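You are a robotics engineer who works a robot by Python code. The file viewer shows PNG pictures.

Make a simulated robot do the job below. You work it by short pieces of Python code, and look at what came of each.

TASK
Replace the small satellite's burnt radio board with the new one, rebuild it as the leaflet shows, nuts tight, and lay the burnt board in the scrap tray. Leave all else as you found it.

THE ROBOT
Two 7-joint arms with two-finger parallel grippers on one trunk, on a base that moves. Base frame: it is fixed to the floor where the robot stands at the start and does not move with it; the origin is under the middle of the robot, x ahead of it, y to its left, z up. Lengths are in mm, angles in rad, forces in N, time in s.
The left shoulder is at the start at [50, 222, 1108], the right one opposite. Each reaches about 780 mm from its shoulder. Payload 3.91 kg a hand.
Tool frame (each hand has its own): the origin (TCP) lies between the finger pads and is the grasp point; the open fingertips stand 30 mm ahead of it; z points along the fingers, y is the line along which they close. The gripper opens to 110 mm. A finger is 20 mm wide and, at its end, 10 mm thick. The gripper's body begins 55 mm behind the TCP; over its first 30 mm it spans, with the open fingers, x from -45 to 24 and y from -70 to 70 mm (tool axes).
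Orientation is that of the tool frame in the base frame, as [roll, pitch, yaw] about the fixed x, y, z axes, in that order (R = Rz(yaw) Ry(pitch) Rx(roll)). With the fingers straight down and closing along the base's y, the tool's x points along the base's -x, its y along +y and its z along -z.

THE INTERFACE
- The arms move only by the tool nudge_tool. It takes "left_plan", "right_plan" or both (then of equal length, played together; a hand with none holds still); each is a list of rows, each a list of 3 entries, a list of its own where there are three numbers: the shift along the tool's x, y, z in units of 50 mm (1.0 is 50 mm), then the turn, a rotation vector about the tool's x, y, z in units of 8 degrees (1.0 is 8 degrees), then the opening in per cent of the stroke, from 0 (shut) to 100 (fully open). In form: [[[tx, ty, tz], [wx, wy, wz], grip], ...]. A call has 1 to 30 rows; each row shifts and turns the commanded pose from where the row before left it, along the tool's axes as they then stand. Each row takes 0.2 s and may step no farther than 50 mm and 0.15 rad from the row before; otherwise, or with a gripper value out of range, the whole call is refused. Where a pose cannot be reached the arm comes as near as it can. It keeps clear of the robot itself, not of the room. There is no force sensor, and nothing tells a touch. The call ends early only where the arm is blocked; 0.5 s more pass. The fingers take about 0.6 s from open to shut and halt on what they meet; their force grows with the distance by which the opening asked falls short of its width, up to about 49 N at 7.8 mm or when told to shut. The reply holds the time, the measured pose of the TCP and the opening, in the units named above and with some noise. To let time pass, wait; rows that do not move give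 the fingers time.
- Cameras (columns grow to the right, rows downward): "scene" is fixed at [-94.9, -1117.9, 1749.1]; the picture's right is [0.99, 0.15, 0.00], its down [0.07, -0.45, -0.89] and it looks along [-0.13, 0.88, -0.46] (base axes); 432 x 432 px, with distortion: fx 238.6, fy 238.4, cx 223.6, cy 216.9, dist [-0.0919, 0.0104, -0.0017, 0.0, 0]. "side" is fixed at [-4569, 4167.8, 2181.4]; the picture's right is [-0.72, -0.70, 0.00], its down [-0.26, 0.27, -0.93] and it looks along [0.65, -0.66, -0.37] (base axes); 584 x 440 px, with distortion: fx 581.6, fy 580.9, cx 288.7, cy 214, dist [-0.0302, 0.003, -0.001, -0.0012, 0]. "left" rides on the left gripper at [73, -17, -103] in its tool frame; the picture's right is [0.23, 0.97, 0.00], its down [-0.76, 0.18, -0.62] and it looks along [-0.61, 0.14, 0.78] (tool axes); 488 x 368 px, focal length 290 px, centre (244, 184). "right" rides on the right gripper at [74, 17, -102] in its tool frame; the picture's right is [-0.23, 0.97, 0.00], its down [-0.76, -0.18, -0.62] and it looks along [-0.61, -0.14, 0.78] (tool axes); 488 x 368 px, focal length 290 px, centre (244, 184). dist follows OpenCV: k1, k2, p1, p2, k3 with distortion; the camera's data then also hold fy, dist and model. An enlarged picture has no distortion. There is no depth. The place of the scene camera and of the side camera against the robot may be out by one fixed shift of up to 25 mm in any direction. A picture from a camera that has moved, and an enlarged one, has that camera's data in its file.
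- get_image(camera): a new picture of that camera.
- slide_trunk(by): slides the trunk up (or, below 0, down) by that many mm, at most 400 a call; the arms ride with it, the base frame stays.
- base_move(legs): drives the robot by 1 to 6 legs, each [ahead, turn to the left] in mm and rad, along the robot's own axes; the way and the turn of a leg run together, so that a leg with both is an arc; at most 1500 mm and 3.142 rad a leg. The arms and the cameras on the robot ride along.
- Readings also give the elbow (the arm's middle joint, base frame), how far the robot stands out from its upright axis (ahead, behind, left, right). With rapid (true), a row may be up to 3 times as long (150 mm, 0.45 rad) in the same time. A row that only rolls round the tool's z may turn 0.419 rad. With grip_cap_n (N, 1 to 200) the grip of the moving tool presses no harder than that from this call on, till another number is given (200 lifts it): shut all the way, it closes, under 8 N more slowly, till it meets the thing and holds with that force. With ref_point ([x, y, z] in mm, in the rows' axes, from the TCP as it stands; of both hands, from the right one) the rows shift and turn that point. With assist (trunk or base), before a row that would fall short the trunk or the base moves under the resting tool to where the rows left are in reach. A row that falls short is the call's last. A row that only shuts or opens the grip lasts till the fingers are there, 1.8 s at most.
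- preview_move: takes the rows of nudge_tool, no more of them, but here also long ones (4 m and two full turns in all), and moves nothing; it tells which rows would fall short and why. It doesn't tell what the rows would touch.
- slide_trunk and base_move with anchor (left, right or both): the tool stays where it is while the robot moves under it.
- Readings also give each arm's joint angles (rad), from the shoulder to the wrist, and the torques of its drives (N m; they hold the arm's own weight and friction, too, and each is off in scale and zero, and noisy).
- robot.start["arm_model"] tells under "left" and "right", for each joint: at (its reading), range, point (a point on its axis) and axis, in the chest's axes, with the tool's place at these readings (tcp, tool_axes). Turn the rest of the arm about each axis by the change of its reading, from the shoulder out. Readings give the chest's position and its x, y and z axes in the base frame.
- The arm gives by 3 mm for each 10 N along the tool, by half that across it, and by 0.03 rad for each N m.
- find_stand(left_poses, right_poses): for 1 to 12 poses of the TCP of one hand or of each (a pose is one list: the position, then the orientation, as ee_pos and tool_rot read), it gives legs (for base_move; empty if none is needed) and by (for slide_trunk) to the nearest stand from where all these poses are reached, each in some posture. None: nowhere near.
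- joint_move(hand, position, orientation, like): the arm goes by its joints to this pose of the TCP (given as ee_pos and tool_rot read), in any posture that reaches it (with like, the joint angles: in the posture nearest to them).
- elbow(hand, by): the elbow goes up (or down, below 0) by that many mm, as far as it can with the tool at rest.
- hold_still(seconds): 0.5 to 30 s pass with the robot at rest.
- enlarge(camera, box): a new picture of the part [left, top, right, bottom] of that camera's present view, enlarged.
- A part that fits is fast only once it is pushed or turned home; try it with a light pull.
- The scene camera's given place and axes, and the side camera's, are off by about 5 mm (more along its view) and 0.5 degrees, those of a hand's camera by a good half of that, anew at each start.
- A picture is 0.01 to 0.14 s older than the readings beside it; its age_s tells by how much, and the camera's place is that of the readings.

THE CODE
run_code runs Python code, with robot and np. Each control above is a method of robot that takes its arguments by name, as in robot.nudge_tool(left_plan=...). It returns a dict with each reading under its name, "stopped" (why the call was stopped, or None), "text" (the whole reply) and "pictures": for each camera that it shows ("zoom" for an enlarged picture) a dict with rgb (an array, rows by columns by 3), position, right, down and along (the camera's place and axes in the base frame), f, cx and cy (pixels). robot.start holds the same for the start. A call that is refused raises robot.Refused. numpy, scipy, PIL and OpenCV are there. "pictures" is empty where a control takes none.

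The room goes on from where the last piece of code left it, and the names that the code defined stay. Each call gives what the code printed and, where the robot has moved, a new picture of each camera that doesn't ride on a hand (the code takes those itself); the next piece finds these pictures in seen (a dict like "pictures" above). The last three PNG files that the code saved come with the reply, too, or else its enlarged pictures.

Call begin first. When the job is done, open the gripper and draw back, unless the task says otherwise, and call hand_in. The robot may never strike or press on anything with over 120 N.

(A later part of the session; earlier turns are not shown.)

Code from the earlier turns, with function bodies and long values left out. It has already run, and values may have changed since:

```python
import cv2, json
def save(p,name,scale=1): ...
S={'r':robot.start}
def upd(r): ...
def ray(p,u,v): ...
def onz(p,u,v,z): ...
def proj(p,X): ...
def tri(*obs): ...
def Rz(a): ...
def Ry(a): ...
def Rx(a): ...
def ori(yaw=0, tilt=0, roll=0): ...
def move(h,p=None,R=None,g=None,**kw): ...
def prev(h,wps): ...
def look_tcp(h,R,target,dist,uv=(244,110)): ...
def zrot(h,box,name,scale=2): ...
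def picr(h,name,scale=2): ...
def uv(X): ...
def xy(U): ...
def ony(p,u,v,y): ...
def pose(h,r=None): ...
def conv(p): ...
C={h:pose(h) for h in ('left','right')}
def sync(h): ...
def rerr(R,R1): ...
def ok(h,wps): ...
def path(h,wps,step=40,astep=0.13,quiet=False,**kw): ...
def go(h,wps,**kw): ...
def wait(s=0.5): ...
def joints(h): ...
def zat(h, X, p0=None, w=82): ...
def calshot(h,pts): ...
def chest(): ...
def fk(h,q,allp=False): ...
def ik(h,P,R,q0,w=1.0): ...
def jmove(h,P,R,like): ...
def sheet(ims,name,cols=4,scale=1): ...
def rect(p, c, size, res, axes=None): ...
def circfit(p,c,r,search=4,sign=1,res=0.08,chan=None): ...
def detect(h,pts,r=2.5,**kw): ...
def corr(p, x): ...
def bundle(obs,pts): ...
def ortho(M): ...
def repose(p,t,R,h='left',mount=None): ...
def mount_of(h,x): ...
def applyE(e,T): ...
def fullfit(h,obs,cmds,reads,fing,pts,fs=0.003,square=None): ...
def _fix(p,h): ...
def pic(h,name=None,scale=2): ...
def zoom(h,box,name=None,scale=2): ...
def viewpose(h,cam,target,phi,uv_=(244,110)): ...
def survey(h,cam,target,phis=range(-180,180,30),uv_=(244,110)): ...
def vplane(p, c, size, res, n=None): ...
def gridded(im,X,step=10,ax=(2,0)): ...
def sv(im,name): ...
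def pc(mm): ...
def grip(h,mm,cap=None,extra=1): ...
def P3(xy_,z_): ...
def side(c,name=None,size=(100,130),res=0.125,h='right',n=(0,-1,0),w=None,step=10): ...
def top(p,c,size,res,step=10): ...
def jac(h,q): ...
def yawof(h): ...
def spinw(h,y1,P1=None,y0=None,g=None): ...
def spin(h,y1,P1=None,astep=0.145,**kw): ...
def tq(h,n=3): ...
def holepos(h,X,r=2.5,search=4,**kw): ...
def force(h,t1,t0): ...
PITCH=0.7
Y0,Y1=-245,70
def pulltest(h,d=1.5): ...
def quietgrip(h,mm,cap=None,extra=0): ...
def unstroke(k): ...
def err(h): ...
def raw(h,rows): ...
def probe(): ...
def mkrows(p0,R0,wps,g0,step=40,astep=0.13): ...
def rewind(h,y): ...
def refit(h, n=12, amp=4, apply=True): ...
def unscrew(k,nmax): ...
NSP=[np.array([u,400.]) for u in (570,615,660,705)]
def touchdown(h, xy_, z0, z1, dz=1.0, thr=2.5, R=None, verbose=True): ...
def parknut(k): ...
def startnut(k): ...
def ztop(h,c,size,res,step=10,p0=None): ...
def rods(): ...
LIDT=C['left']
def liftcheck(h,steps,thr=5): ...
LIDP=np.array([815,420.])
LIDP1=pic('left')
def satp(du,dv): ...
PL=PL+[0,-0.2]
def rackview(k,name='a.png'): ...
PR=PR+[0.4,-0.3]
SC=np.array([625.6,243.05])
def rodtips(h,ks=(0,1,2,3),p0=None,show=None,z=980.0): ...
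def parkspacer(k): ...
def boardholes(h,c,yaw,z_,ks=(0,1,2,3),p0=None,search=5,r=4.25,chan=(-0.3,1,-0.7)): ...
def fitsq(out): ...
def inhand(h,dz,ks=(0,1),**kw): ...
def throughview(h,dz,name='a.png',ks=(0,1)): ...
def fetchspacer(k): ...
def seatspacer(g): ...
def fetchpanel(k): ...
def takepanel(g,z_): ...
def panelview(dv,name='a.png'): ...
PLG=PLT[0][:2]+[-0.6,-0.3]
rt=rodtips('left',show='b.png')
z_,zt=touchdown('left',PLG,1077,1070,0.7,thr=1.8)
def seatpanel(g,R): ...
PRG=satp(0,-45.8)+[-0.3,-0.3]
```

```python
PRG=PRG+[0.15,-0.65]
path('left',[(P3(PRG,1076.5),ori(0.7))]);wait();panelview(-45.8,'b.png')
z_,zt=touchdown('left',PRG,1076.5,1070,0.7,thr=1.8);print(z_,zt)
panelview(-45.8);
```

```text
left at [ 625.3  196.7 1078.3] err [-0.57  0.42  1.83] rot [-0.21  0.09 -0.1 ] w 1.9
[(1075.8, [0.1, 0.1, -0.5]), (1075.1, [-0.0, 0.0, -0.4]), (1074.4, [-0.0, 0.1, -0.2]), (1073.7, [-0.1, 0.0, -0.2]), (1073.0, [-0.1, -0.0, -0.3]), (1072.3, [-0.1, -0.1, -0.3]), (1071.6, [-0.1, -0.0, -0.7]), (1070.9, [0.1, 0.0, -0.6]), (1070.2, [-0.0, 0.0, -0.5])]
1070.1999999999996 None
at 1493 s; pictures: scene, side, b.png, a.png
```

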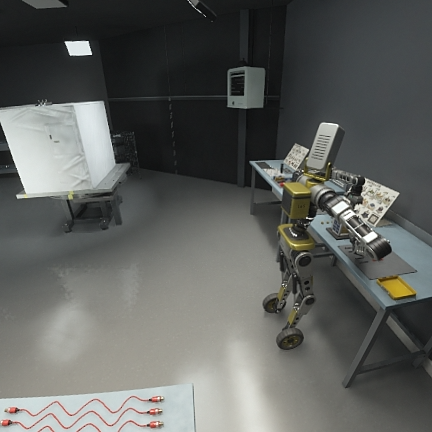

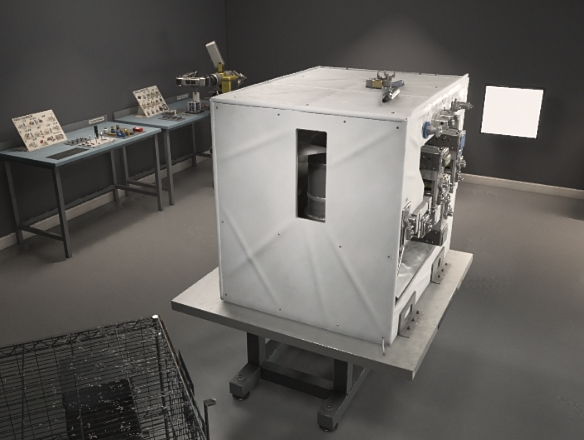

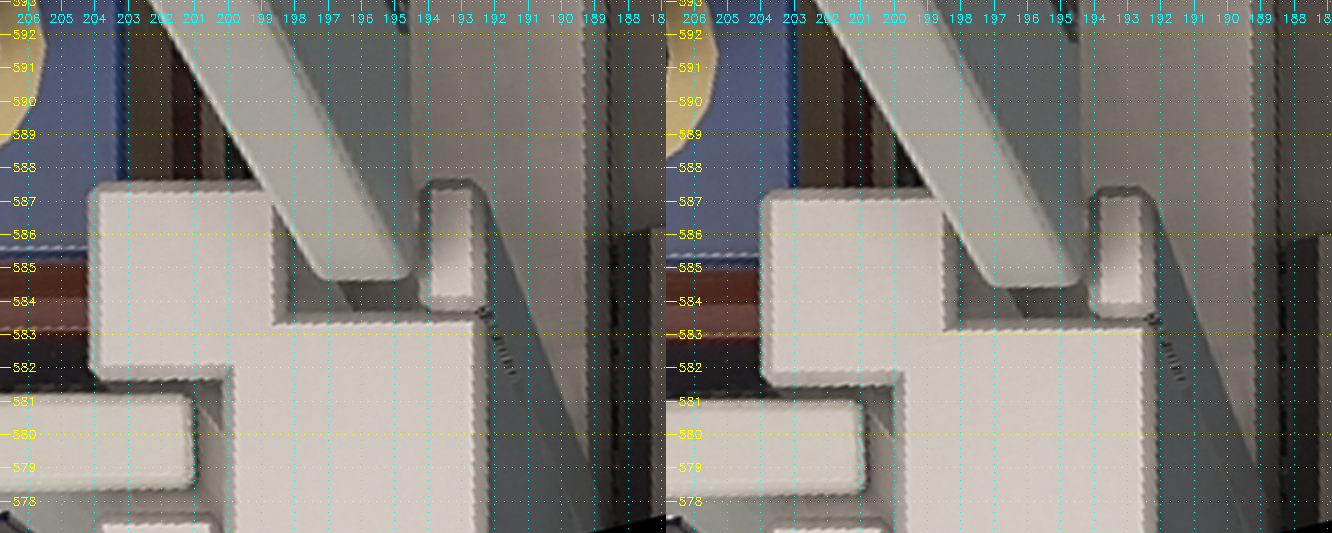

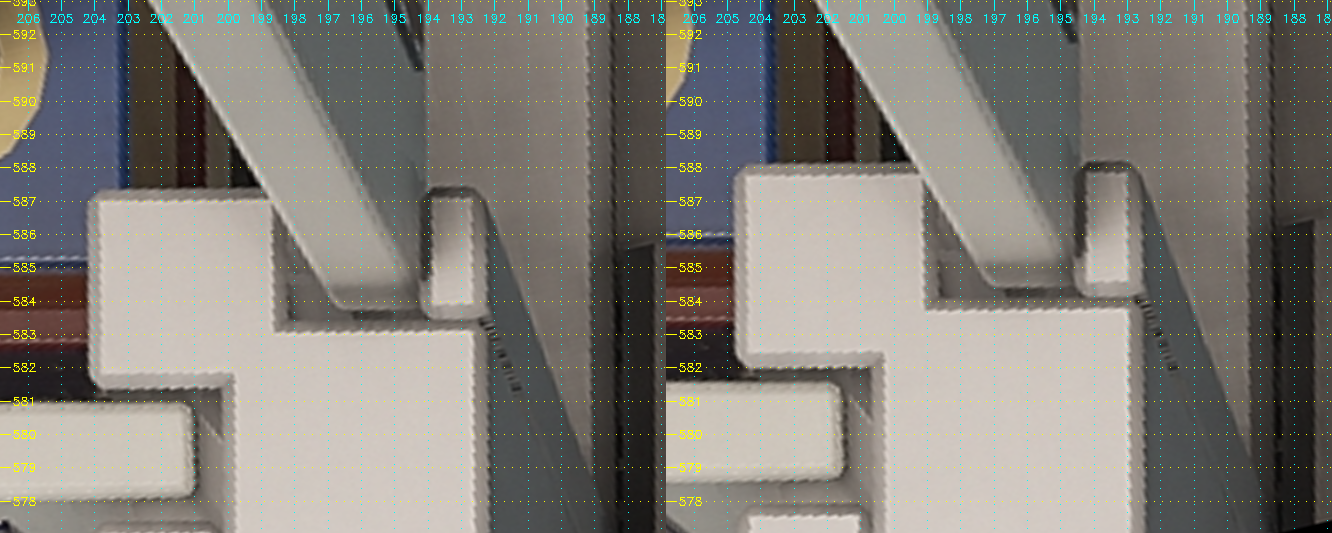

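```python
PRG=PRG+[0,0.3]
seatpanel(PRG,ori(0.7))
go('left',[(P3(SC+[0,0],1075),ori(0.6,-10),pc(110))]);wait()
sv(ztop('left',P3(SC,967),116,0.12,10)[0],'a.png')
side(P3(PR,925),'b.png',(130,130),0.16,step=10)
go('left',[(P3(SC,1050),ori(0.6),pc(80))]);wait();rt=rodtips('left');print(rt)
go('left',[(P3(SC,1065),None),(P3(LIDP,1050),ori(0.35)),(P3(LIDP,960),None,None,25)]);wait()
def lidholes(c,yaw,z_,ks=(0,1,2,3)):
    p0=pic('left');out={}
    for k in ks:
        X=P3(np.array(c)[:2]+Rz(yaw)[:2,:2]@np.array(([-30,-30],[-30,30],[30,30],[30,-30])[k]),z_)
        zz=zat('left',X,p0);Y,rr,sc=circfit(zz,X,2.8,search=3,res=0.05);print(k,Y.round(2),round(rr,2),round(sc,2))
        if sc>0.5: out[k]=Y[:2]
    return out
cL,yL=fitsq(lidholes(LIDP,0.35,881.6))
```

```text
[(1062.0, [0.1, -0.0, -1.3]), (1056.0, [0.0, -0.0, -0.6]), (1050.0, [0.0, -0.1, -0.9]), (1044.0, [0.3, -0.0, -1.1]), (1038.0, [0.3, -0.1, -1.1]), (1032.0, [0.6, -0.1, -1.0]), (1026.0, [0.3, -0.0, -1.1]), (1020.0, [0.4, 0.0, -0.6]), (1014.0, [0.7, -0.0, -1.6]), (1008.0, [-0.0, 0.1, -1.6]), (1002.0, [0.4, 0.1, -1.0]), (996.0, [0.6, -0.1, -1.2]), (990.0, [0.7, -0.1, -1.5]), (984.0, [0.6, -0.0, -1.6])]
[(981.0, [-0.2, -0.0, 0.2]), (980.0, [-0.1, -0.0, 0.3]), (979.0, [-0.1, 0.2, 0.2]), (978.0, [-0.2, -0.0, 0.5]), (977.0, [-0.2, 0.1, 0.0]), (976.0, [0.2, 0.1, 3.6])]
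seat 977.0769931974429
left grip 16 -> 15.9
left at [ 625.8  243.3 1075.3] err [0.23 0.24 0.31] rot [-0.32  0.03  0.07] w 110.0
left at [ 626.5  242.7 1051. ] err [ 0.84 -0.37  1.05] rot [-0.15 -0.02  0.13] w 81.6
{0: (array([-1.22,  0.14]), 0.62), 1: (array([-1.1 , -0.38]), 0.6), 2: (array([-1.54, -0.38]), 0.59), 3: (array([-1.78,  0.14]), 0.71)}
left at [816.9 420.5 960.1] err [1.85 0.51 0.1 ] rot [ 0.09 -0.19 -0.33] w 80.1
0 [784.26 390.04 881.6 ] 2.8 0.93
1 [783.39 449.79 881.6 ] 2.8 0.93
2 [842.99 450.56 881.6 ] 2.8 0.93
3 [843.86 390.96 881.6 ] 2.8 0.95
centre [813.62 420.34] yaw 0.82 scale 0.994
at 1535 s; pictures: scene, side, a.png, b.png
```

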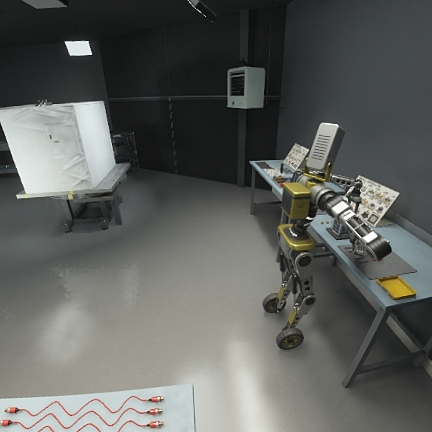

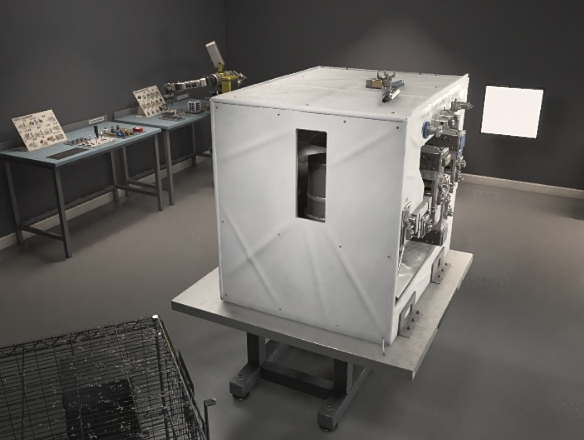

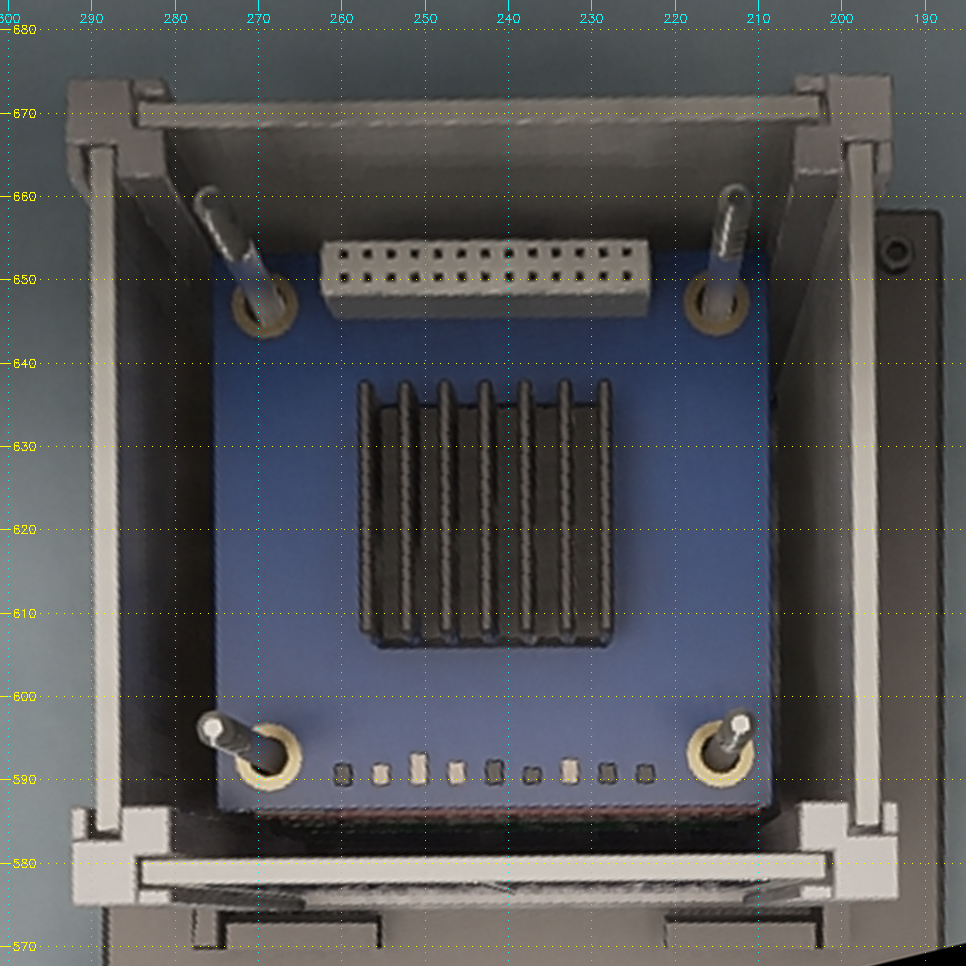

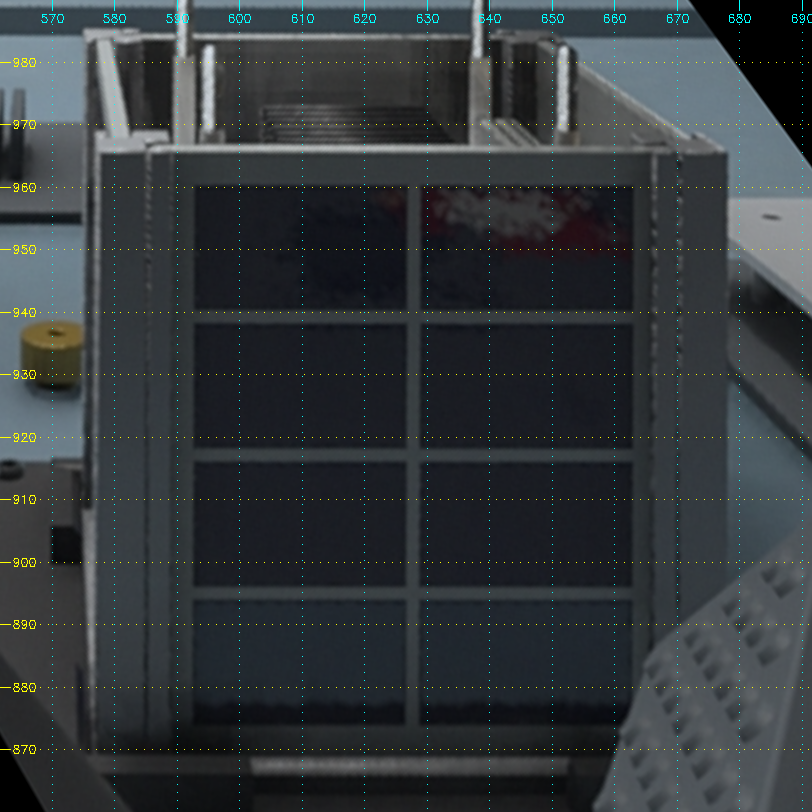

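```python
gL=cL+[0.4,0.1]
go('left',[(P3(gL,935),ori(0.6),pc(34),10),(P3(gL,922),None,None,6)]);wait()
c,y=fitsq(lidholes(gL,0.8,881,ks=(0,1)))
gL=gL+np.clip(c-gL,-1,1)
z_,zt=touchdown('left',gL,916.6,912.6,2.0);assert zt is None
t0=tq('left');grip('left',0,40,2);print(force('left',tq('left'),t0))
path('left',[(P3(gL,918),None,None,3),(P3(gL,980),None,None,12)]);wait()
t,R=C['left'];c,y=fitsq(lidholes(t,0.6,t[2]-32.0,ks=(0,1)));dLid=c-t[:2];yLid=y-0.6;print(dLid,yLid)
# the same measure on the picture taken when the lid was first gripped on the rods
o={}
for k in (0,1):
    X=P3(LIDT[0][:2]+Rz(0.35)[:2,:2]@np.array(([-30,-30],[-30,30])[k]),0)
    X=P3(LIDP1['T'][0][:2]+Rz(0.35)[:2,:2]@np.array(([-30,-30],[-30,30])[k]),LIDP1['T'][0][2]-31.8)
    Y,rr,sc=circfit(LIDP1,X,2.8,search=3,res=0.05);o[k]=Y[:2]
c0,y0=fitsq(o);print('first grip',c0-LIDP1['T'][0][:2],y0-0.35)
LG=SC+[-0.6,-0.2]-dLid
go('left',[(P3(gL,1070),None,None,25),(P3(LG,1070),ori(0.65-yLid),None,25),(P3(LG,1052),None,None,6),(P3(LG,1041),None,None,4)]);wait()
side(P3(satp(0,-30),985),'a.png',(40,110),0.09,step=5);pic('left','b.png');
```

```text
left at [814.1 420.5 922.8] err [0.05 0.03 0.8 ] rot [-0.04 -0.13 -0.1 ] w 34.0
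0 [784.72 390.05 881.  ] 2.8 0.9
1 [784.03 450.04 881.  ] 2.8 0.91
centre [814.38 420.39] yaw 0.66 scale 1.0
[(914.6, [0.1, 0.2, 0.1]), (912.6, [0.2, 0.2, -0.3])]
left grip 0 -> 18.9
[ 0.413  0.414 -0.019]
left at [814.8 420.1 981.1] err [ 0.44 -0.29  1.1 ] rot [-0.04 -0.19 -0.1 ] w 18.9
0 [783.93 390.04 948.  ] 2.8 0.92
1 [783.25 449.94 948.  ] 2.8 0.9
centre [813.59 420.33] yaw 0.65 scale 0.9983
[-0.75  -0.049] 0.04882477898299664
centre [814.83 419.9 ] yaw 0.78 scale 0.9976
first grip [-0.152 -0.074] 0.4316364733779102
left at [ 625.5  242.9 1041.2] err [-0.29 -0.01  0.25] rot [ 0.09 -0.13 -0.1 ] w 18.9
at 1553 s; pictures: scene, side, a.png, b.png
```

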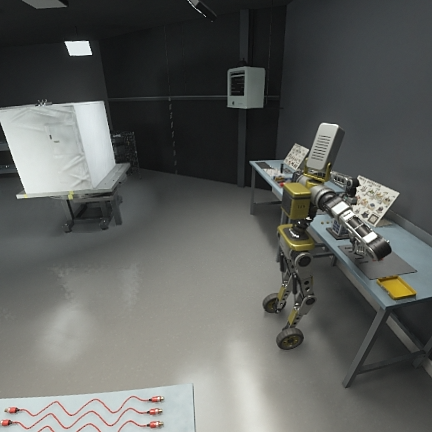

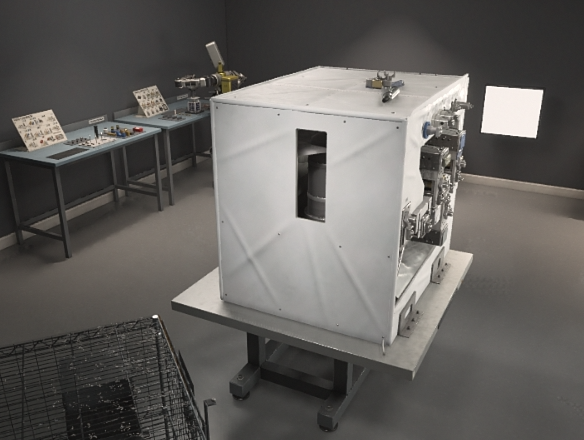

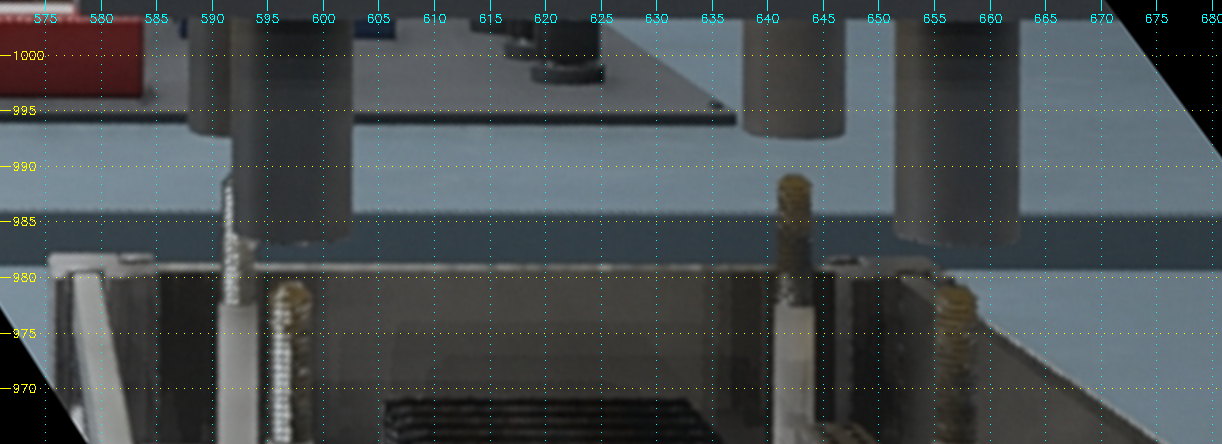

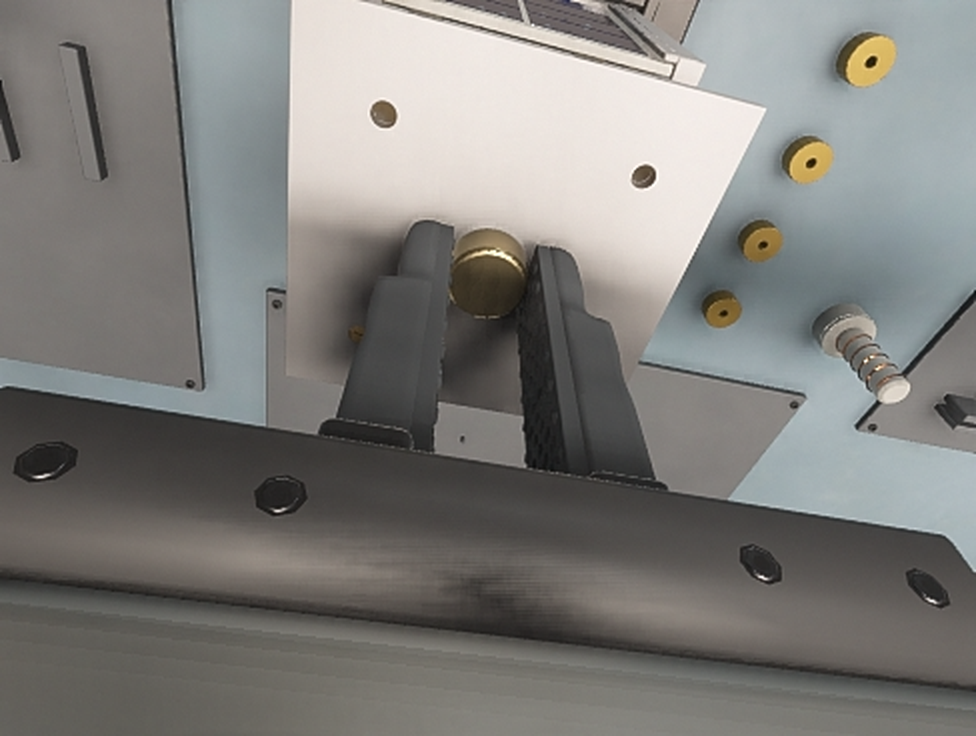

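```python
p0=pic('left');X=P3(satp(-46,46),967);z1=zat('left',X,p0)
ims=[gridded(*rect(z1,X,(16,20),0.03),1,ax=(0,1))]
X2=P3(satp(-46,46),C['left'][0][2]-32);z2_=zat('left',X2,p0);ims.append(gridded(*rect(z2_,X2,(16,20),0.03),1,ax=(0,1)));sheet(ims,'b.png',2)
z_,zt=touchdown('left',LG,1040,1032,0.8,thr=2.0);print(z_,zt)
side(P3(satp(0,-30),985),'a.png',(40,110),0.09,step=5);
```

```text
[(1039.2, [-0.1, 0.0, 0.3]), (1038.4, [-0.1, -0.0, 0.1]), (1037.6, [0.0, -0.2, 0.4]), (1036.8, [-0.4, -0.2, 1.0]), (1036.0, [-0.2, -0.1, 0.2]), (1035.2, [-0.3, -0.1, 0.9]), (1034.4, [-0.1, -0.0, 0.4]), (1033.6, [-0.2, -0.1, -0.1]), (1032.8, [-0.4, -0.1, 0.5]), (1032.0, [-0.4, 0.1, 1.1])]
1032.0000000000005 None
at 1569 s; pictures: scene, side, b.png, a.png
```

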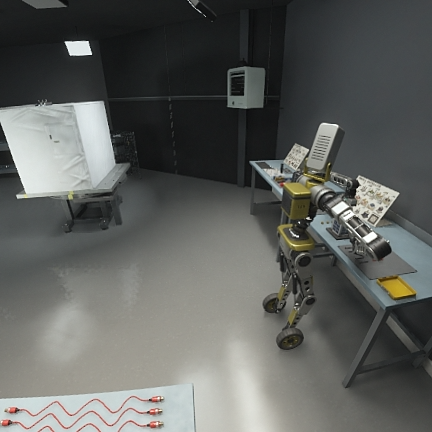

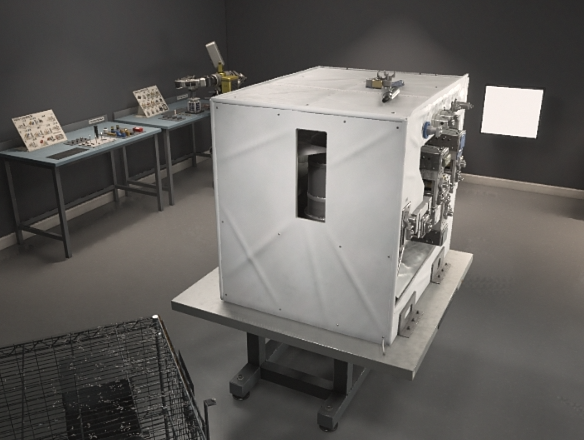

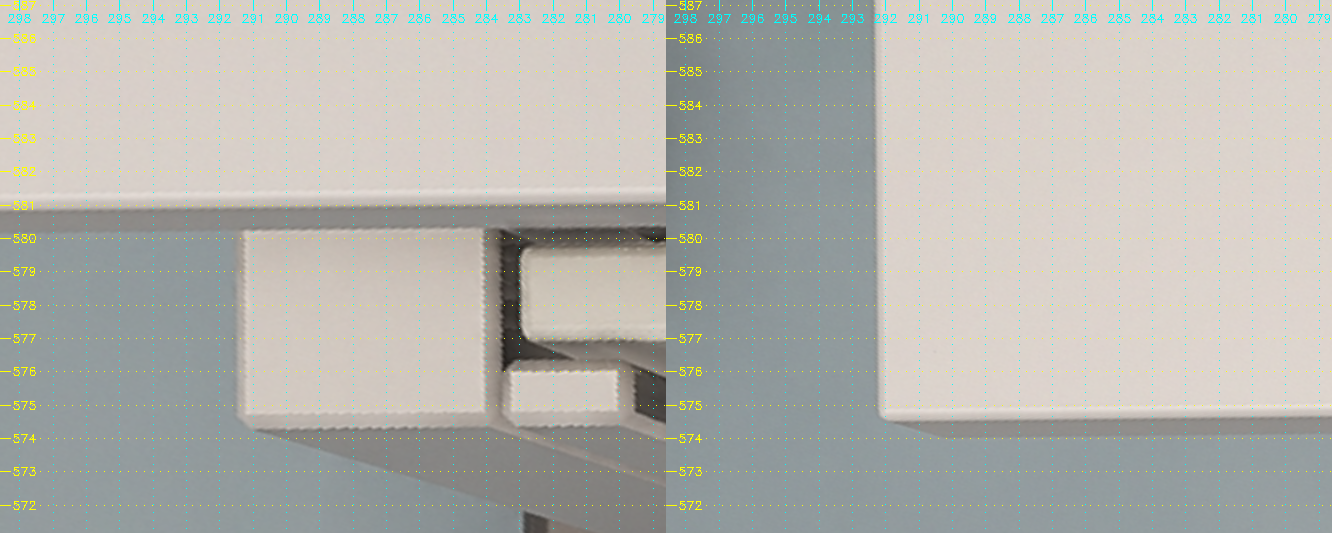

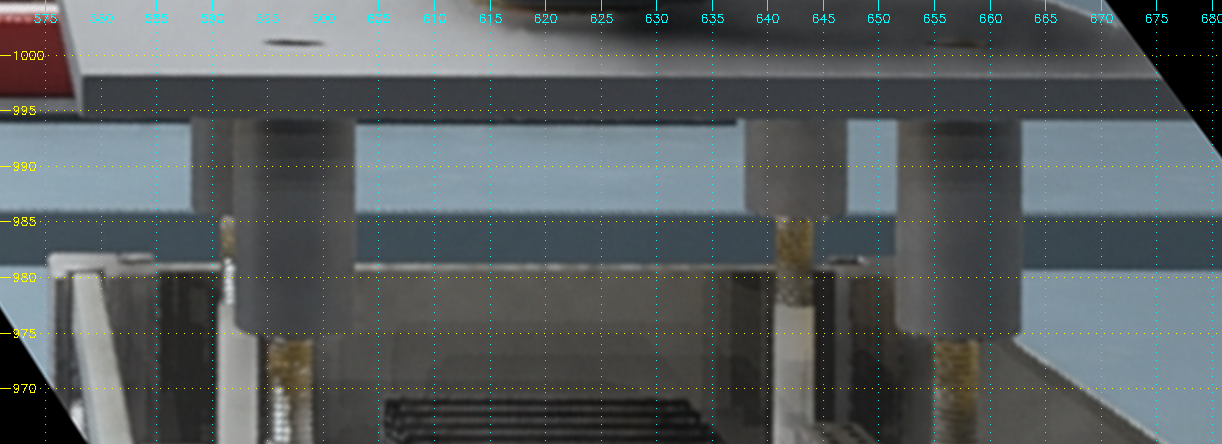

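```python
LG=LG+[-0.2,-0.4]
z_,zt=touchdown('left',LG,1032,1008,3.0,thr=3.5);assert zt is None
z_,zt=touchdown('left',LG,1007,997,1.0,thr=4.0);print(zt);assert zt is not None and zt<1005
path('left',[(P3(LG,zt),None)],quiet=True);grip('left',34)
path('left',[(P3(LG,1025),None,None,8),(P3(LG,1050),None,pc(80))]);wait()
refit('left',16)
rt=rodtips('left',show='b.png');print(rt)
side(P3(satp(0,-30),975),'a.png',(50,120),0.1,step=5);
```

```text
[(1029.0, [0.2, -0.0, -0.4]), (1026.0, [0.1, 0.0, -0.1]), (1023.0, [0.1, 0.1, -0.4]), (1020.0, [0.2, 0.1, -0.1]), (1017.0, [0.2, 0.0, -0.6]), (1014.0, [0.2, 0.1, -0.2]), (1011.0, [0.4, 0.1, -0.4]), (1008.0, [0.3, -0.0, -0.2])]
[(1006.0, [-0.1, 0.0, 1.0]), (1005.0, [-0.1, 0.1, 0.6]), (1004.0, [0.1, 0.1, 0.7]), (1003.0, [-0.2, 0.1, 1.1]), (1002.0, [-0.0, 0.1, 1.4]), (1001.0, [-0.2, 0.1, 1.4]), (1000.0, [-0.5, 0.4, 7.5])]
1002.2421007435407
left grip 34 -> 33.9
left at [ 625.8  241.6 1051.9] err [ 0.22 -0.95  1.95] rot [-0.04 -0.19 -0.1 ] w 79.5
left offset [0.29 0.23 1.46] sd [0.58 0.58 0.85] rot [-0.13  0.03 -0.1 ] sd [0.16 0.11 0.12]
{0: (array([-0.5 , -0.34]), 0.49), 1: (array([-0.58, -0.62]), 0.53), 2: (array([-0.7 , -0.42]), 0.56), 3: (array([-0.62, -0.22]), 0.68)}
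at 1615 s; pictures: scene, side, b.png, a.png
```

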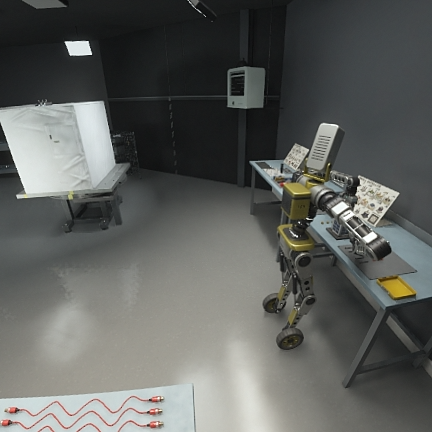

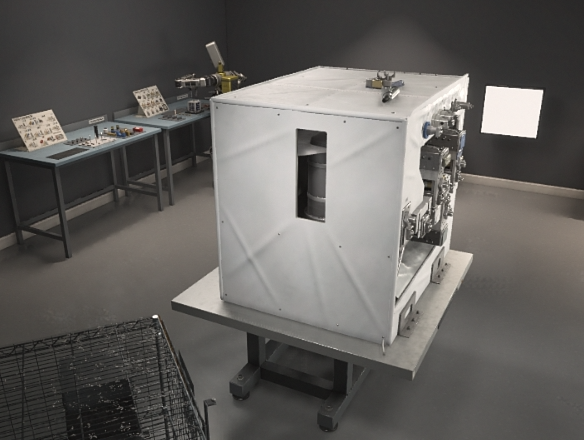

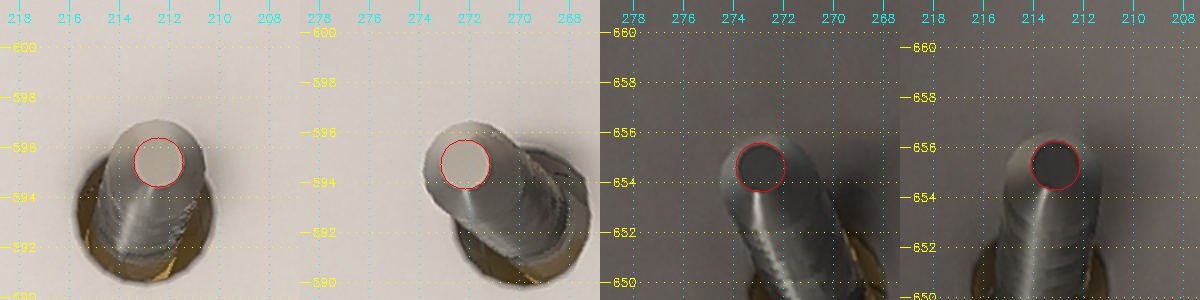

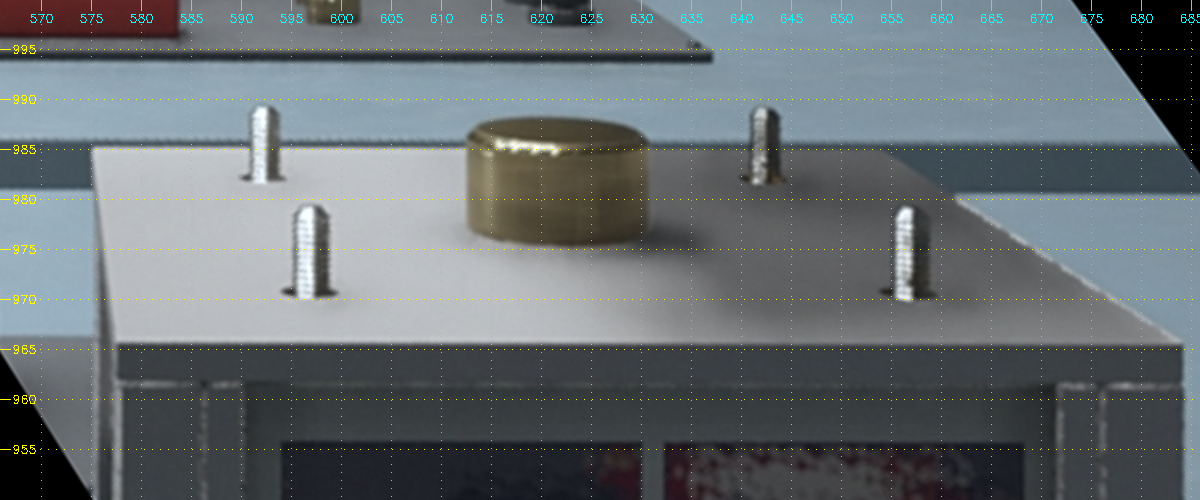

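```python
SC=SC+[-0.6,-0.4];SYAW=0.68
GOLD=(1,0.5,-1.5)
def fetchnut(k):
    go('left',[(P3(C['left'][0],1045),None,pc(32))]+spinw('left',0,P3(NSP[k],1045),g=pc(32))+[(P3(NSP[k],915),None,None,30),(P3(NSP[k],900),None,None,6)],quiet=True);wait()
    Y,rr,sc=holepos('left',P3(NSP[k],864),r=2.55,search=3,chan=GOLD);off=Y[:2]-NSP[k];print('nut off',off.round(2),rr,sc);assert sc>0.5
    g=NSP[k]+off
    path('left',[(P3(g,890),None,None,4)],quiet=True);wait()
    Y,rr,sc=holepos('left',P3(g,864),r=2.55,search=3,chan=GOLD);off=Y[:2]-g;print('nut off',off.round(2),rr,sc)
    if sc>0.5: g=g+off*0.8
    path('left',[(P3(g,883.3),None,None,3)],quiet=True);wait()
    w=quietgrip('left',0,40,2)
    path('left',[(P3(g,889),None,None,3),(P3(g,930),None,None,15)],quiet=True);wait()
    t,R=C['left'];Y,rr,sc=holepos('left',t+[0,0,-19.3],r=2.55,search=3,chan=GOLD);d=R.T@(Y-t);print('w',w,'in hand',d.round(2),sc)
    return d
def placenut(k,d):
    X=rods()[k]
    go('left',[(P3(C['left'][0],1050),None),(P3(X,1050),ori(Y1)),(P3(X,1038),None,None,5)],quiet=True);wait()
    rt=rodtips('left',(k,),show='b.png');print(rt);off,sc=rt[k];assert sc>0.3 and np.linalg.norm(off)<1.8
    X=X+off;g=X-(ori(Y1)@np.array([d[0],d[1],0]))[:2]
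    path('left',[(P3(g,1018),None,None,5)],quiet=True)
    z_,zt=touchdown('left',g,1015.5,1003,1.0,thr=2.5);print('touch',zt)
    return X,g,z_,zt
RODP={}
d=fetchnut(0);X,g,z_,zt=placenut(0,d);RODP[0]=X
side(P3(X,982),'a.png',(40,50),0.07,step=5);
```

```text
nut off [-1.12 -0.88] 2.4225 0.8334573942542562
nut off [-0.24  0.16] 2.4225 0.8880912253488445
w 17.2 in hand [-0.16  0.01 19.3 ] 0.8369653294674263
{0: (array([0.38, 0.06]), 0.51)}
[(1014.5, [-0.1, 0.0, 0.2]), (1013.5, [0.2, -0.0, -0.1]), (1012.5, [-0.1, -0.1, 0.3]), (1011.5, [-0.2, -0.0, 0.3]), (1010.5, [0.0, 0.1, -0.1]), (1009.5, [0.2, -0.0, 0.1]), (1008.5, [-0.1, -0.1, 0.5]), (1007.5, [-0.5, -0.1, 0.3]), (1006.5, [-0.3, 0.2, 3.3])]
touch 1007.4966068458878
at 1645 s; pictures: scene, side, b.png, a.png
```

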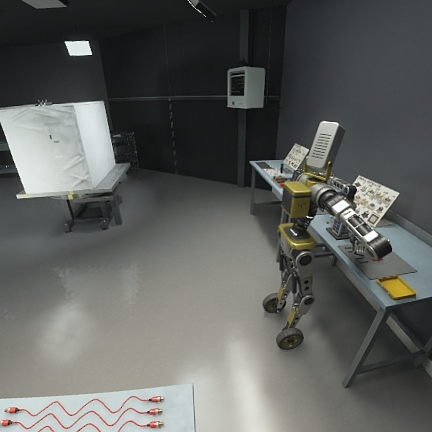

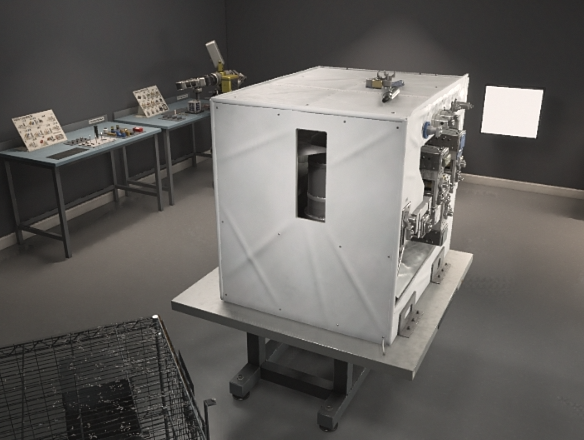

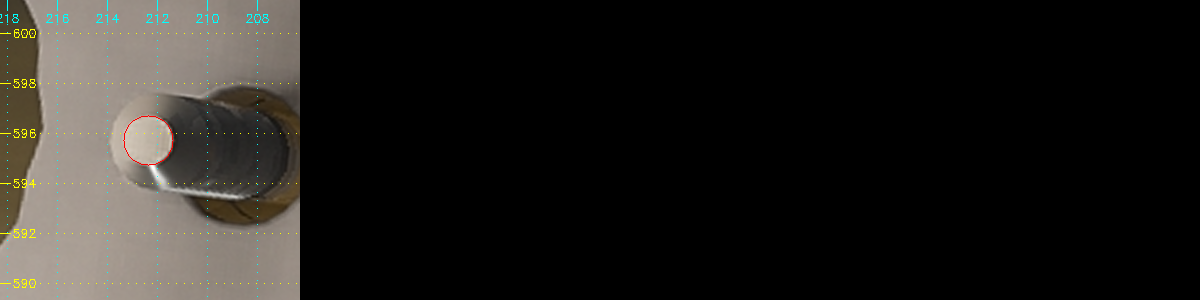

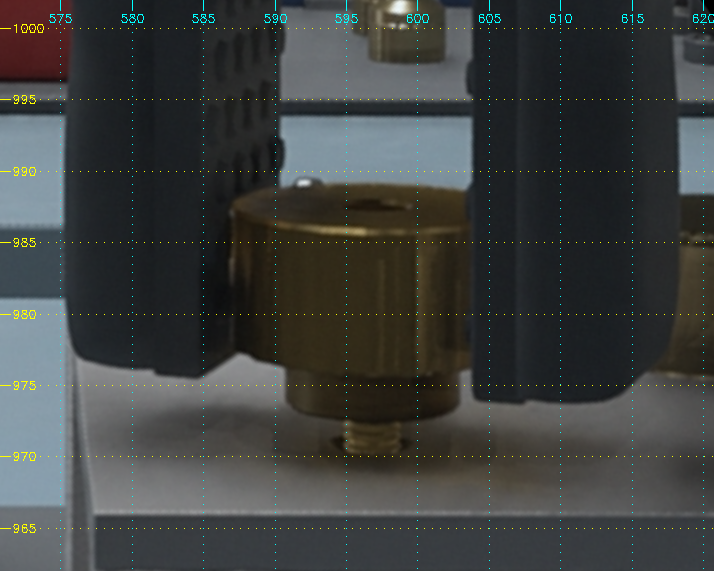

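```python
def firststroke(k,X,zt):
    path('left',spinw('left',Y0,P3(X,zt-1.0-0.6)),astep=0.145,quiet=True)
    path('left',[(P3(X,zt-0.6),None)],quiet=True);wait()
    F,dz=pulltest('left');print('caught?',F.round(1),round(dz,2))
    path('left',[(P3(X,zt-0.6),None)],quiet=True)
    return F[2]<-2
def downstroke(k,X,done,cap=12,chunks=5,thr=0.1):
    z0=max(1004.5,1007.5-done/360*PITCH)
    quietgrip('left',30,None,1);rewind('left',Y1);path('left',[(P3(X,z0),ori(Y1))],quiet=True)
    w=quietgrip('left',0,cap,2);out=[]
    for y in np.linspace(Y1,Y0,chunks+1)[1:]:
        z1=max(1004.5,1007.5-(done+Y1-y)/360*PITCH)
        r=path('left',spinw('left',y,P3(X,z1)),astep=0.145,quiet=True);t7=tq('left',2)[6];out.append((round(float(done+Y1-y)),round(float(t7),2)))
        if abs(t7)>thr: print('w',w,out);return done+Y1-y,True
    print('w',w,out);return done+Y1-Y0,False
ims=[]
assert firststroke(0,X,zt)
done=315
for s in range(3):
    done,hit=downstroke(0,X,done);ims.append(side(P3(X,982),None,(40,40),0.09,step=5))
    if hit: break
sheet(ims,'a.png',3)
```

```text
caught? [-0.5 -0.3 -8.1] 0.0
w 18.1 [(378, 0.06), (441, 0.06), (504, 0.03), (567, 0.06), (630, 0.07)]
w 18.1 [(693, 0.07), (756, 0.04), (819, 0.04), (882, 0.08), (945, 0.04)]
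w 18.1 [(1008, 0.04), (1071, 0.06), (1134, 0.01), (1197, 0.05), (1260, 0.06)]
at 1714 s; pictures: scene, side, a.png
```

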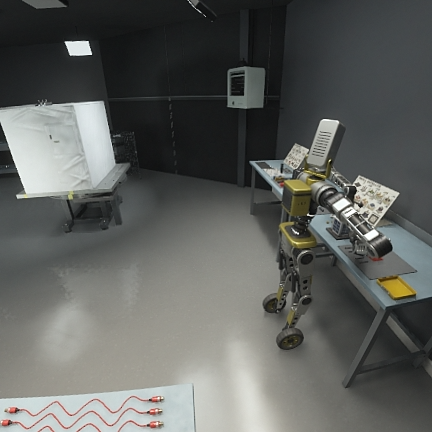

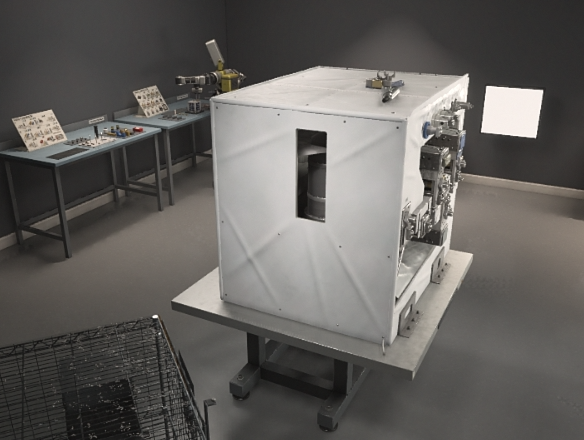

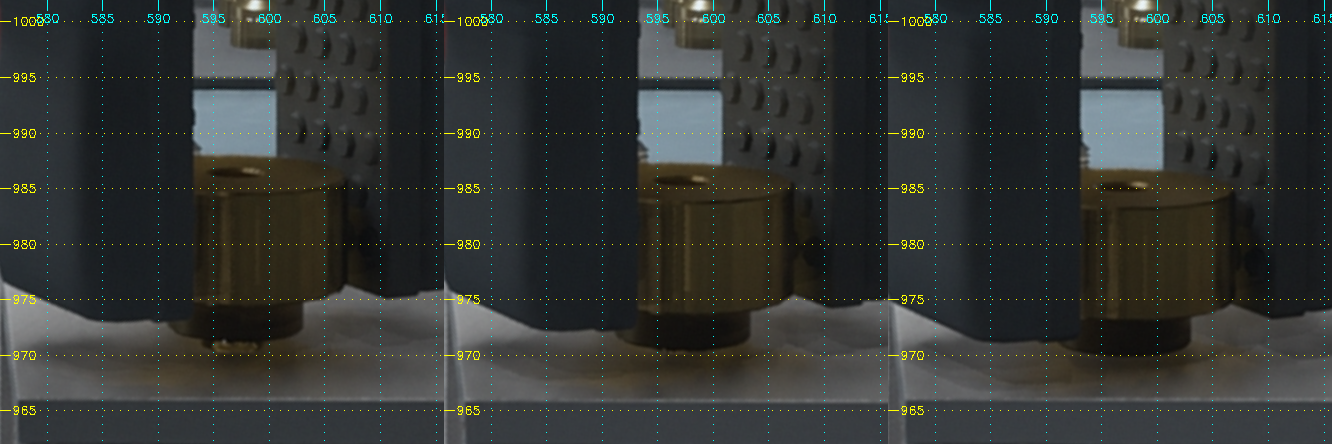

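```python
done,hit=downstroke(0,X,done,cap=12,chunks=21,thr=0.12);print(done,hit,yawof('left'))
print(tq('left',5))
side(P3(X,982),'a.png',(40,40),0.07,step=5);
```

```text
w 17.9 [(1275, 0.0), (1290, 0.03), (1305, 0.01), (1320, 0.01), (1335, 0.04), (1350, 0.0), (1365, 0.01), (1380, -0.03), (1395, -0.02), (1410, -0.02), (1425, 0.04), (1440, -0.05), (1455, -0.03), (1470, -0.07), (1485, -0.06), (1500, -0.09), (1515, -0.06), (1530, -0.07), (1545, 0.05), (1560, 0.05), (1575, -0.04)]
1575 False -244.99556492515555
[14.792 -0.064  7.216  0.198 -0.114  0.14  -0.006]
at 1749 s; pictures: scene, side, a.png
```

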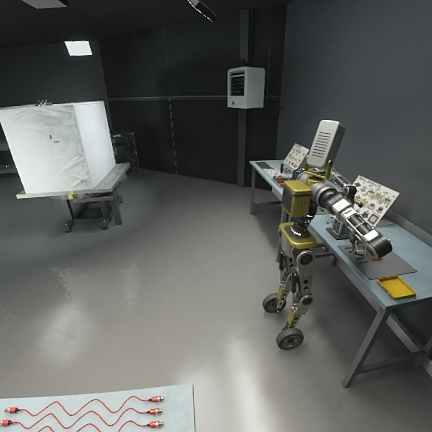

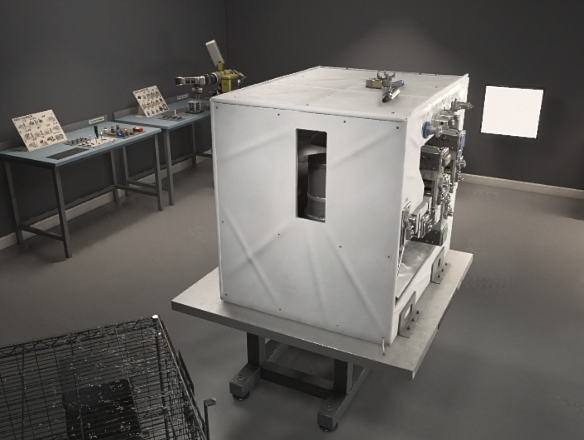

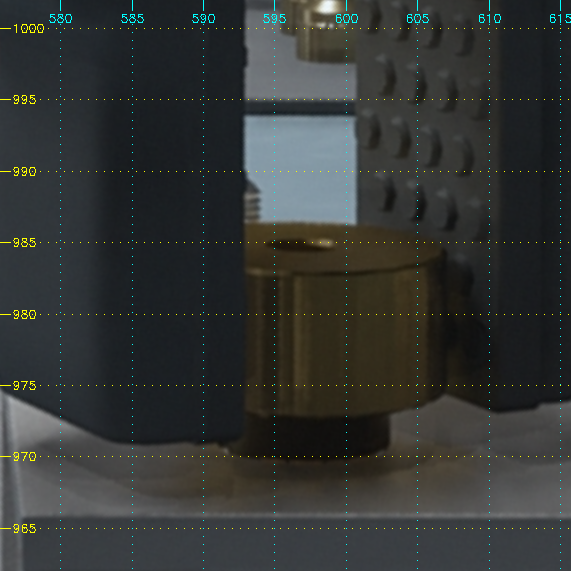

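```python
def knurl(X,z_=985):
    # angle of the knurl pattern in bench axes, from the rim of the nut's top face
    zz=zat('left',P3(X,z_));im,XX=rect(zz,P3(X,z_),26,0.06);return im
quietgrip('left',30,None,1);rewind('left',40);path('left',[(P3(X,1004.5),ori(40))],quiet=True);wait()
k0=knurl(X);print('open',tq('left',5)[6])
w=quietgrip('left',0,40,2);b=tq('left',5)[6];print(w,b)
out=[];ims=[k0]
for i,y in enumerate(np.arange(38,9,-2.0)):
    path('left',[(None,ori(y))],quiet=True);t7=tq('left',4)[6];out.append((40-y,round(float(t7-b),2),S['r']['left_gripper_width']))
    if i in (4,9,14): ims.append(knurl(X))
    if t7-b<-0.6: break
print(out);sheet(ims,'a.png',4)
```

```text
open 0.014000000000000002
18.2 0.016
[(np.float64(2.0), 0.0, 18.2), (np.float64(4.0), 0.01, 17.9), (np.float64(6.0), 0.03, 17.9), (np.float64(8.0), -0.02, 17.6), (np.float64(10.0), -0.06, 17.5), (np.float64(12.0), -0.09, 17.5), (np.float64(14.0), -0.08, 17.5), (np.float64(16.0), -0.09, 17.5), (np.float64(18.0), -0.06, 17.5), (np.float64(20.0), -0.07, 17.5), (np.float64(22.0), -0.07, 17.5), (np.float64(24.0), -0.06, 17.5), (np.float64(26.0), -0.04, 17.5), (np.float64(28.0), -0.08, 17.5), (np.float64(30.0), -0.06, 17.5)]
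at 1783 s; pictures: scene, side, a.png
```

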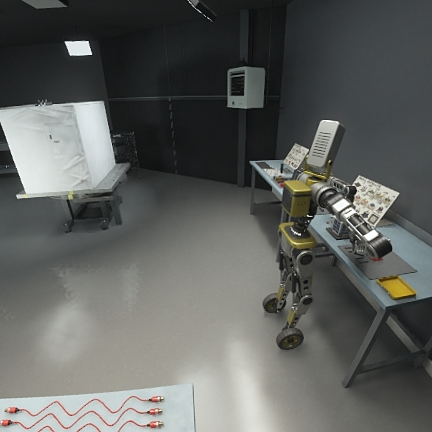

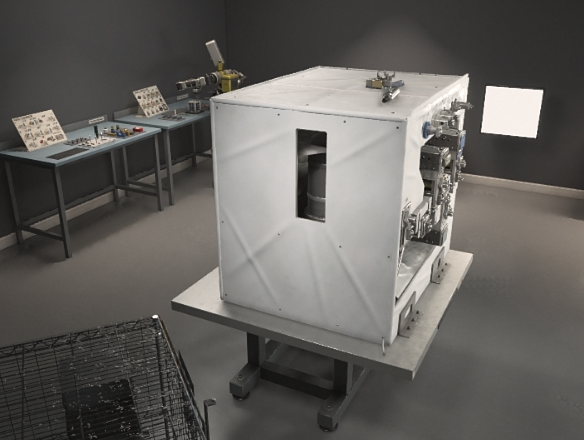

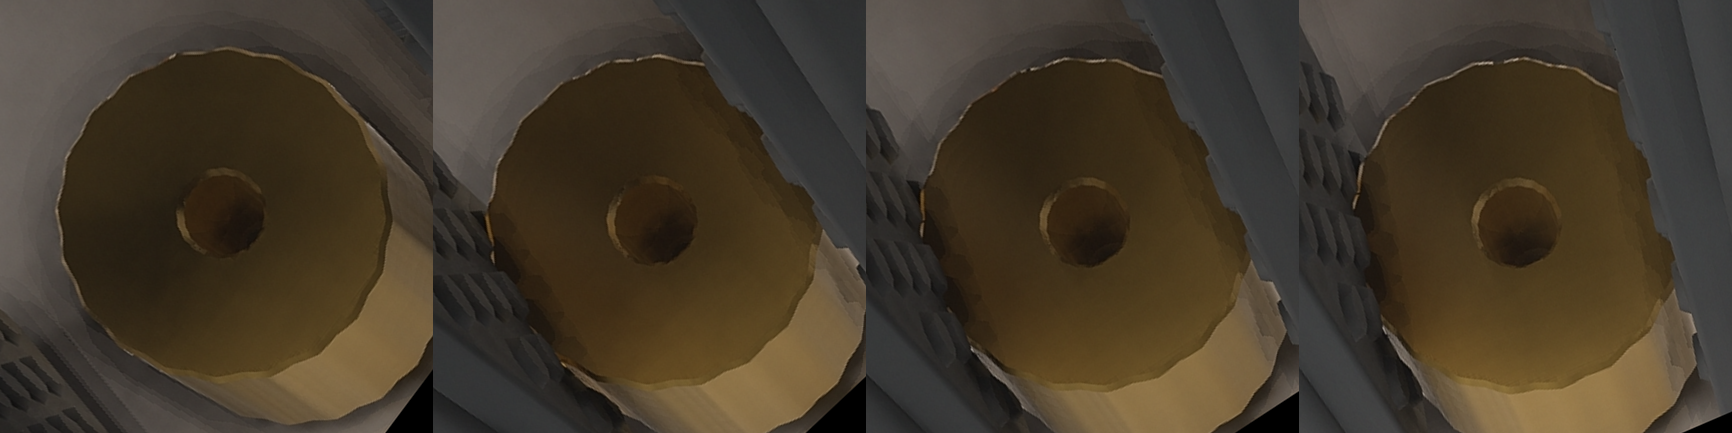

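```python
def rim(X,z_=985,h='left'):
    zz=zat(h,P3(X,z_));Y,rr,sc=circfit(zz,P3(X,z_),2.55,search=2.5,res=0.05,chan=None)
    cam=zz['position'];a0=np.arctan2(Y[1]-cam[1],Y[0]-cam[0])
    ang=a0+np.radians(np.arange(-42,42,0.5));r=np.arange(9.0,10.8,0.02)
    P=Y+np.stack([np.cos(ang)[:,None]*r,np.sin(ang)[:,None]*r,np.zeros((len(ang),len(r)))],-1)
    m=proj(zz,P).astype(np.float32)-0.5;im=cv2.remap(zz['rgb'],m[...,0],m[...,1],cv2.INTER_CUBIC).astype(float)
    g=(im[...,0]-im[...,2])/(im.sum(2)+10);lo=g[:,-8:].mean(1,keepdims=True);hi=g[:,:8].mean(1,keepdims=True)
    e=np.clip((g-lo)/(hi-lo+1e-6),0,1).sum(1)*0.02+9.0
    d=np.degrees(ang);x=(d-d.mean())/40;best=None
    for N in (16,18,20,24):
        B=np.stack([np.ones_like(x),x,x*x,np.cos(N*ang),np.sin(N*ang)],1);c,res,_,_=np.linalg.lstsq(B,e,rcond=None)
        if N==18: ph=np.degrees(np.arctan2(c[4],c[3]))/N;amp=np.hypot(c[3],c[4])
        if best is None or res[0]<best[0]: best=(res[0],N)
    return round(float(ph%20),1),round(float(amp),3),best[1]
y0=yawof('left');print(y0,rim(X))
for y in np.arange(y0-4,y0-41,-4.0):
    path('left',[(None,ori(y))],quiet=True);t7=tq('left',4)[6];print(round(y,1),round(t7-b,3),S['r']['left_gripper_width'],rim(X))
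    if t7-b<-0.5: break
side(P3(X,982),'a.png',(40,40),0.07,step=5);
```

```text
10.02795061972764 (14.7, 0.057, 20)
6.0 -0.064 17.5 (9.7, 0.046, 20)
2.0 -0.066 17.5 (6.2, 0.052, 20)
-2.0 -0.061 17.5 (2.6, 0.053, 20)
-6.0 -0.048 17.5 (19.3, 0.057, 20)
-10.0 -0.091 17.5 (15.3, 0.062, 20)
-14.0 -0.081 17.5 (11.6, 0.065, 20)
-18.0 -0.101 17.5 (7.4, 0.063, 20)
-22.0 -0.076 17.5 (3.4, 0.073, 20)
-26.0 -0.064 17.5 (19.5, 0.079, 20)
-30.0 -0.091 17.5 (16.1, 0.068, 20)
at 1800 s; pictures: scene, side, a.png
```

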